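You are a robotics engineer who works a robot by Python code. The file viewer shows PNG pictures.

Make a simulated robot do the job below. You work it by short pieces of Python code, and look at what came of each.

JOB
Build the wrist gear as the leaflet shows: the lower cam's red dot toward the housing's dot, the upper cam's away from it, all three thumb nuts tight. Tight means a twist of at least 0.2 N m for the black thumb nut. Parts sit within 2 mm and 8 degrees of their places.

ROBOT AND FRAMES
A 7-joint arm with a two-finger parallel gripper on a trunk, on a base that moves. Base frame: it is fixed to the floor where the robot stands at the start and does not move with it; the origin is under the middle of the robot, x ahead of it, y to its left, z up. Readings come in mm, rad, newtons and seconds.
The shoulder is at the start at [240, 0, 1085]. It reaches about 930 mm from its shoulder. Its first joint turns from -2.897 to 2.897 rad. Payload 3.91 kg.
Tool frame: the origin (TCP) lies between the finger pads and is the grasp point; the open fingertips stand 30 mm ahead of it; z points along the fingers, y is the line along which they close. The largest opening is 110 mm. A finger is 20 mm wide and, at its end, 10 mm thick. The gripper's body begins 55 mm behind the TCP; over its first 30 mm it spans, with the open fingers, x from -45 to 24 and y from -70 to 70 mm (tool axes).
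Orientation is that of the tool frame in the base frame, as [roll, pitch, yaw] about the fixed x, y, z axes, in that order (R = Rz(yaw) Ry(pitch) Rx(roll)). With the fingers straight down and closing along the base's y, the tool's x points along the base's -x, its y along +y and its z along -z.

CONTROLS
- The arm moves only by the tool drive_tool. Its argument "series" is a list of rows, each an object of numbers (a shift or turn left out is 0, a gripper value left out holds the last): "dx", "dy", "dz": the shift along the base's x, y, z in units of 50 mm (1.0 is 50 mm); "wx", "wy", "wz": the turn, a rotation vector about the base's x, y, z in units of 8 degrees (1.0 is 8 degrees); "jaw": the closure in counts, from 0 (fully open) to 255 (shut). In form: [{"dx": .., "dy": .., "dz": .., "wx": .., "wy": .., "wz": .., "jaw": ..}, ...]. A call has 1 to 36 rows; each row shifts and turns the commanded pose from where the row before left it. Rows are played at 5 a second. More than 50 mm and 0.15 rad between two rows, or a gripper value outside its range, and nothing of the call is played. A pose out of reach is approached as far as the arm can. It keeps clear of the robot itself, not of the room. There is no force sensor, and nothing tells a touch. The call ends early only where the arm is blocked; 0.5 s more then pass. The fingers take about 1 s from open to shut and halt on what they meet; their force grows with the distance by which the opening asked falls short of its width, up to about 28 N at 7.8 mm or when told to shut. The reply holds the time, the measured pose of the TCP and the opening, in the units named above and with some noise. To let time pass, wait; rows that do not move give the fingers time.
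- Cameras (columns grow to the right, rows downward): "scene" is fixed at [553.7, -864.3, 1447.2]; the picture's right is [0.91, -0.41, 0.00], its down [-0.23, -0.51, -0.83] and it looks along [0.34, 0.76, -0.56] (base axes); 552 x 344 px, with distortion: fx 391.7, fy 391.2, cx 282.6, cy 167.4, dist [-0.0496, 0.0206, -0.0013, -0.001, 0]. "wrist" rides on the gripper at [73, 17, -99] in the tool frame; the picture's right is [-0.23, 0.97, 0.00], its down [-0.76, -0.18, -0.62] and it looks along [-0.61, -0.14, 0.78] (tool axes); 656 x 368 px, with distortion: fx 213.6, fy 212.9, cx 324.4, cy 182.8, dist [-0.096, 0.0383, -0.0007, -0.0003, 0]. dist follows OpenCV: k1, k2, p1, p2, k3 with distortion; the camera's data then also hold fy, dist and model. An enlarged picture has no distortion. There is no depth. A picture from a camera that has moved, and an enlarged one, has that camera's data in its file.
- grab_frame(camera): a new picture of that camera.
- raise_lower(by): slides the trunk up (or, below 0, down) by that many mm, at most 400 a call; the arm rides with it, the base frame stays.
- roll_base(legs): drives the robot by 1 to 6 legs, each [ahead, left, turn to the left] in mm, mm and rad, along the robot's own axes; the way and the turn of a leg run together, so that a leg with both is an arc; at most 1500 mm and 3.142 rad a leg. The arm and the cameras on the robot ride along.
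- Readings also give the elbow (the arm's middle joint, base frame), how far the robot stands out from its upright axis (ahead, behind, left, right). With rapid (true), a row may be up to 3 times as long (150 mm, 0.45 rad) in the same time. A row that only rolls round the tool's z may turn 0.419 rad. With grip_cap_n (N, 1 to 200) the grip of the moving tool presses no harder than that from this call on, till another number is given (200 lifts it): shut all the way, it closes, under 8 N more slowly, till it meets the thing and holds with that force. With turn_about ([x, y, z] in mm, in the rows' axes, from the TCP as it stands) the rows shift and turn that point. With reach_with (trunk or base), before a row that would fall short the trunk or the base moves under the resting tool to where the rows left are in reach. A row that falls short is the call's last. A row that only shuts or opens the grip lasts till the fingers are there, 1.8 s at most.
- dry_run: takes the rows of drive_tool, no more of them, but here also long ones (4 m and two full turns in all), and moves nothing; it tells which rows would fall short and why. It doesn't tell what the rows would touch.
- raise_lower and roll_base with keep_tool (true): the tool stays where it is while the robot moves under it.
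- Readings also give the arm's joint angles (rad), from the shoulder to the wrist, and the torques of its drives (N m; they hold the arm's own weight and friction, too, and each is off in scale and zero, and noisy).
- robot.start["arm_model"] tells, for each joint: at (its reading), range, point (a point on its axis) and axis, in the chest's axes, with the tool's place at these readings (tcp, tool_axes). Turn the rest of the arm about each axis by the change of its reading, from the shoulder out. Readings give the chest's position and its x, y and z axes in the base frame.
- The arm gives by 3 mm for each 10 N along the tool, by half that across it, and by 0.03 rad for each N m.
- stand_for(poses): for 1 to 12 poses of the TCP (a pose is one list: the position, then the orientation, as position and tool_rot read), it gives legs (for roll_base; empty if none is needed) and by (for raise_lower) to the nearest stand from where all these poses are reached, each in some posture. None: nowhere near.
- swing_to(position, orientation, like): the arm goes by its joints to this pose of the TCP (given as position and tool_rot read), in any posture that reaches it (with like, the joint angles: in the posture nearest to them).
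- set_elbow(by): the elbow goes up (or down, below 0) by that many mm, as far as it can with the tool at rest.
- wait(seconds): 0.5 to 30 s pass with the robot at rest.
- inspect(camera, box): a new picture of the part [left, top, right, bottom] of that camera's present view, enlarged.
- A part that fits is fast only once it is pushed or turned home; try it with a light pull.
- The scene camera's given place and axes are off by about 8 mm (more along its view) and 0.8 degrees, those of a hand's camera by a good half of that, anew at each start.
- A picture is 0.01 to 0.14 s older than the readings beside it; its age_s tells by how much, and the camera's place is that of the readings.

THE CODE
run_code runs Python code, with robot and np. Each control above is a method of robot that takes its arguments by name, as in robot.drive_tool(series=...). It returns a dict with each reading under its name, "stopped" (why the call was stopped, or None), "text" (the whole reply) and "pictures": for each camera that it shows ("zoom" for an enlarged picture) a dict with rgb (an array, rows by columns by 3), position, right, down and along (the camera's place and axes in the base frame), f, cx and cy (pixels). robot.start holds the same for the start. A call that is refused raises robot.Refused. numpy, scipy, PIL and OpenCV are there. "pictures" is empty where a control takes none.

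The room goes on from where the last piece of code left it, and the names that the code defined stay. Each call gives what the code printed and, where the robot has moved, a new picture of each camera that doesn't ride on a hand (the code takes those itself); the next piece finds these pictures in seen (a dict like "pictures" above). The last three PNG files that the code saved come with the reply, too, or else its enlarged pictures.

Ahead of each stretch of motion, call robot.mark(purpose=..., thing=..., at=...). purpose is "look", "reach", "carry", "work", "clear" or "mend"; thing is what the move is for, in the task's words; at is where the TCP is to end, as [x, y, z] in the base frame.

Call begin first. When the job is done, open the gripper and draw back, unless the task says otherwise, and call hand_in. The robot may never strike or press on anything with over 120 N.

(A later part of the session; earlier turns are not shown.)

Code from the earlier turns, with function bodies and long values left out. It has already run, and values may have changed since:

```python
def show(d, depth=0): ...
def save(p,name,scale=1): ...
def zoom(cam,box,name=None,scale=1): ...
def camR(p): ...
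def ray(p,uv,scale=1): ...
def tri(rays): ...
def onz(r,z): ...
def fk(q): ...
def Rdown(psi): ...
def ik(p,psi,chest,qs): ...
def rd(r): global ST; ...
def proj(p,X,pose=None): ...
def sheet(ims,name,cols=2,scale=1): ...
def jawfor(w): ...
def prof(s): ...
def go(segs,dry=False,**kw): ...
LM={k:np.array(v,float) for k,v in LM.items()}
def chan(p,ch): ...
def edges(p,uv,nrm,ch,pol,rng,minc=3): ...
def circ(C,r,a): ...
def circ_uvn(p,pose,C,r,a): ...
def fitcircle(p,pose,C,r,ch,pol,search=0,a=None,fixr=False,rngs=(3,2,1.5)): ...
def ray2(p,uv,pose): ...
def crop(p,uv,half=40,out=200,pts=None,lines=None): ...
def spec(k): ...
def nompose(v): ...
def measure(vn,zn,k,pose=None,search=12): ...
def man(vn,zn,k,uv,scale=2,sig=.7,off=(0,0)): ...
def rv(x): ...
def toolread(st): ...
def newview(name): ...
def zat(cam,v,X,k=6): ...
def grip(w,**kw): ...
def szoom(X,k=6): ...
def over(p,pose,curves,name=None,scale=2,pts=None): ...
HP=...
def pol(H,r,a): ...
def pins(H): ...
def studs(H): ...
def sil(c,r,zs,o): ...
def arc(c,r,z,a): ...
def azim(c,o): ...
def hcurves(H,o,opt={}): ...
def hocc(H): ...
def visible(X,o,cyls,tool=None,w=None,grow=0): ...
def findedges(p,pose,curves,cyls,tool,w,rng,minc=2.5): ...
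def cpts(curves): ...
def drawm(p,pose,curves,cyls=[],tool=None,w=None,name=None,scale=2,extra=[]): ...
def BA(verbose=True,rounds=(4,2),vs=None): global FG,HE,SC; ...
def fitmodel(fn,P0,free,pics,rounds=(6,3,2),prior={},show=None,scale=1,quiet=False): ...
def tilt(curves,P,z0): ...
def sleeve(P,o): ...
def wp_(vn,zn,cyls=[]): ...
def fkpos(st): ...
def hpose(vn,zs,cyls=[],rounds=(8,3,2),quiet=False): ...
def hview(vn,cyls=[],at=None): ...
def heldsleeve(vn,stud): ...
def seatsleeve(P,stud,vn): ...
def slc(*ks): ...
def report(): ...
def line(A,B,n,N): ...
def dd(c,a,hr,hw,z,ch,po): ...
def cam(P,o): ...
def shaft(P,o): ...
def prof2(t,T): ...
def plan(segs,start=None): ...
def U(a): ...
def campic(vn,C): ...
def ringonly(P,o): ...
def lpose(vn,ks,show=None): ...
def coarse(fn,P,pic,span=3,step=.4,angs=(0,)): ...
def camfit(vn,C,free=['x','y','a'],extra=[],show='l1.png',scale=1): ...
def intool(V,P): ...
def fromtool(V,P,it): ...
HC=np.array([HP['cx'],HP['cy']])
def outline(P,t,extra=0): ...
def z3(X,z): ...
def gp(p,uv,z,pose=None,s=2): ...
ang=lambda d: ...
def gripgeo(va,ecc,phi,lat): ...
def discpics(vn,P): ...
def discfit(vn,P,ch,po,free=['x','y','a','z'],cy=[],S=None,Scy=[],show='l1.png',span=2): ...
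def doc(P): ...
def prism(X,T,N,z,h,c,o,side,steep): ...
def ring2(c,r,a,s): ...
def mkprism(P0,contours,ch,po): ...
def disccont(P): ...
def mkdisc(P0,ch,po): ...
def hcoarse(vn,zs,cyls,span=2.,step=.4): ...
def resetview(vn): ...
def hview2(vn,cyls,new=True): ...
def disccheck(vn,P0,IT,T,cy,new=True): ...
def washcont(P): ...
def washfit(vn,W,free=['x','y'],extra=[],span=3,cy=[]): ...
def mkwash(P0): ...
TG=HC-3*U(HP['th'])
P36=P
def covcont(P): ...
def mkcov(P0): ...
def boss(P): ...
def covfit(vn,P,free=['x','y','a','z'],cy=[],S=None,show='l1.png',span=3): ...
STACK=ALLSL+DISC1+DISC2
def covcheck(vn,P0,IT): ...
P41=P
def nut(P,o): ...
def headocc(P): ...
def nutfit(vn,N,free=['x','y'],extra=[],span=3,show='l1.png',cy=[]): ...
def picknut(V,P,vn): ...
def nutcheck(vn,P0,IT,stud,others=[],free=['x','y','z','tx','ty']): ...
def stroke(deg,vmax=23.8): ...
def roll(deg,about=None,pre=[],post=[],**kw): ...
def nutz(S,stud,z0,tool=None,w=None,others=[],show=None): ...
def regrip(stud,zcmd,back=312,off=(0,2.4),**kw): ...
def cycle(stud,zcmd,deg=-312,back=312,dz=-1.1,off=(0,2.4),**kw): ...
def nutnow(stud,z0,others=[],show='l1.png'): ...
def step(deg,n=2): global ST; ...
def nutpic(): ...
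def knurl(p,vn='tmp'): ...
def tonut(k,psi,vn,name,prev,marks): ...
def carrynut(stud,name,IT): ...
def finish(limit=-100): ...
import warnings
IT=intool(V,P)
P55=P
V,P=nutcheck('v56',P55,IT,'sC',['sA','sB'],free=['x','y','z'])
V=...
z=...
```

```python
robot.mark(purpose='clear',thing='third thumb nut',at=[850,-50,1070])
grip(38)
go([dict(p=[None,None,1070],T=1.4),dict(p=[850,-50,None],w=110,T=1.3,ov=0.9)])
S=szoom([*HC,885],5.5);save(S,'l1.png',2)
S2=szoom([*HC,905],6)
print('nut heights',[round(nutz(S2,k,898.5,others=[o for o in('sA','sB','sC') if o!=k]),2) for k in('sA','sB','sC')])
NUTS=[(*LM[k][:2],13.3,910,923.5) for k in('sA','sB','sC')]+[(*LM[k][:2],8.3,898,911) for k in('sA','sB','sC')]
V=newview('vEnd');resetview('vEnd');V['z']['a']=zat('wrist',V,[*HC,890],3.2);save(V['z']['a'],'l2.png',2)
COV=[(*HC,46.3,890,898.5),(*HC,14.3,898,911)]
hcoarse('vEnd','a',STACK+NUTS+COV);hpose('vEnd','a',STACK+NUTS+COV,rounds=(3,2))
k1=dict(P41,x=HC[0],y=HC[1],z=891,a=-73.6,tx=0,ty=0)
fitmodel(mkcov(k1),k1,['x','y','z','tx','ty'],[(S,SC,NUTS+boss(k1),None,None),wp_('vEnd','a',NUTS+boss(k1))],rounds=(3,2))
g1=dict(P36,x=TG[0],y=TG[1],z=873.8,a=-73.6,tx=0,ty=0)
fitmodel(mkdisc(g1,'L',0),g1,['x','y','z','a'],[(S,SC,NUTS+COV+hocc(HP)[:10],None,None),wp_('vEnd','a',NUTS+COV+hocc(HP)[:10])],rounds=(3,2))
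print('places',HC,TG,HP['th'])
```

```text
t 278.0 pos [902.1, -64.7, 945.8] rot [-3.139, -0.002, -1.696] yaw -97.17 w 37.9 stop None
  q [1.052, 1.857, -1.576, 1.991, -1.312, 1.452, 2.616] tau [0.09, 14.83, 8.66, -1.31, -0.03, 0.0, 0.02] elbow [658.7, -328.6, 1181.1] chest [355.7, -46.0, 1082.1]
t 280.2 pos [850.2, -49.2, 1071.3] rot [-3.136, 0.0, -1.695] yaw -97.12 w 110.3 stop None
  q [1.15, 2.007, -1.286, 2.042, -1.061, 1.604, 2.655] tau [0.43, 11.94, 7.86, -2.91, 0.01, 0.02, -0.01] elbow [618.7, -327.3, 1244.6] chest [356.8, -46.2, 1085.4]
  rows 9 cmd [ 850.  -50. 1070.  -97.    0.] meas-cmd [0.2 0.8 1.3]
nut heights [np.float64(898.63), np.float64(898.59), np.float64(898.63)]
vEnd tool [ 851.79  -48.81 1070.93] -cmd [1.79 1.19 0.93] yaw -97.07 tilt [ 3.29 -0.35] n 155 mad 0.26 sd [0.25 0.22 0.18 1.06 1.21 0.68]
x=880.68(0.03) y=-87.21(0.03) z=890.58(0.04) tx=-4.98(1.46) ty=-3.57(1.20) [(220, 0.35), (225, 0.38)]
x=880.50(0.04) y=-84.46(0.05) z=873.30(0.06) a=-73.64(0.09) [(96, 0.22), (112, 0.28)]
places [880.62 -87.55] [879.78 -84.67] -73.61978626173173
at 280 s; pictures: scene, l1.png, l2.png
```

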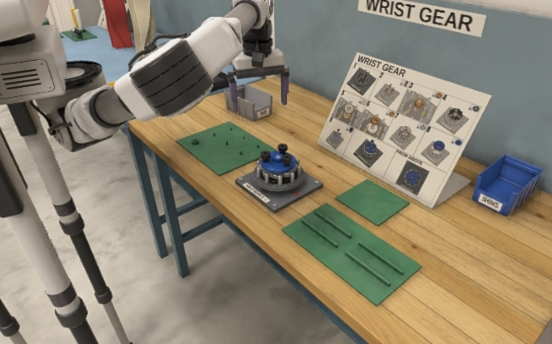

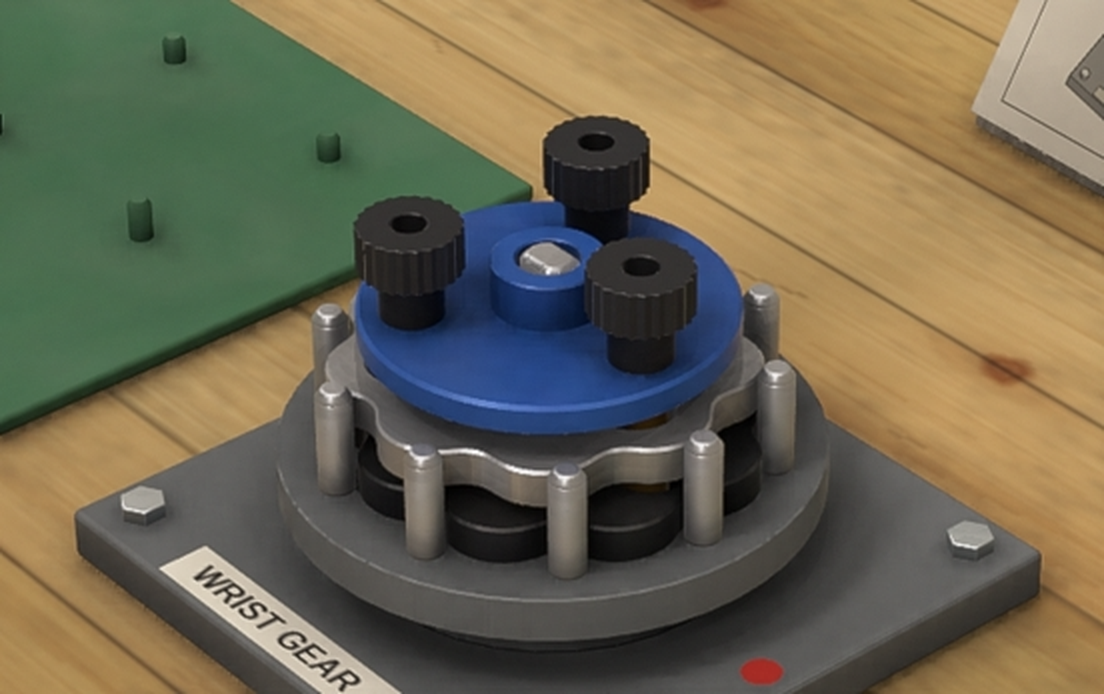

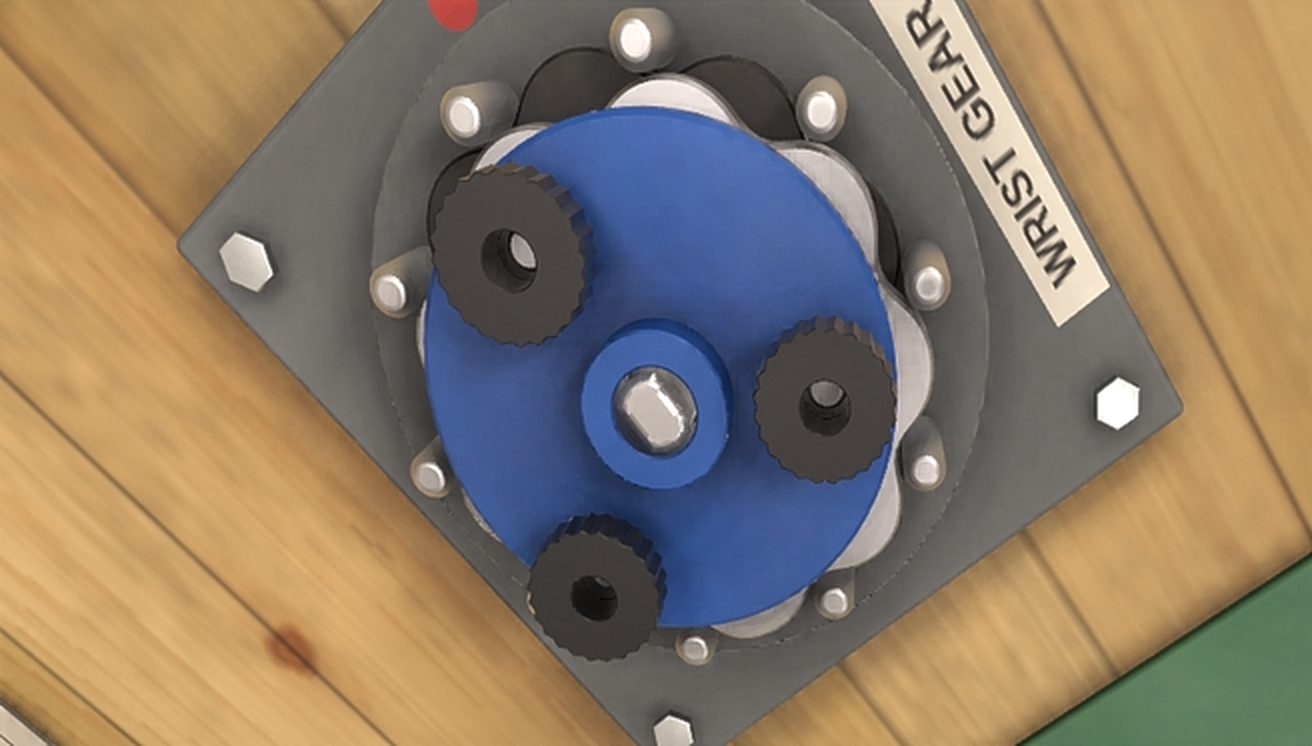

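Request:
hand_in()

```text
Handed in.
```

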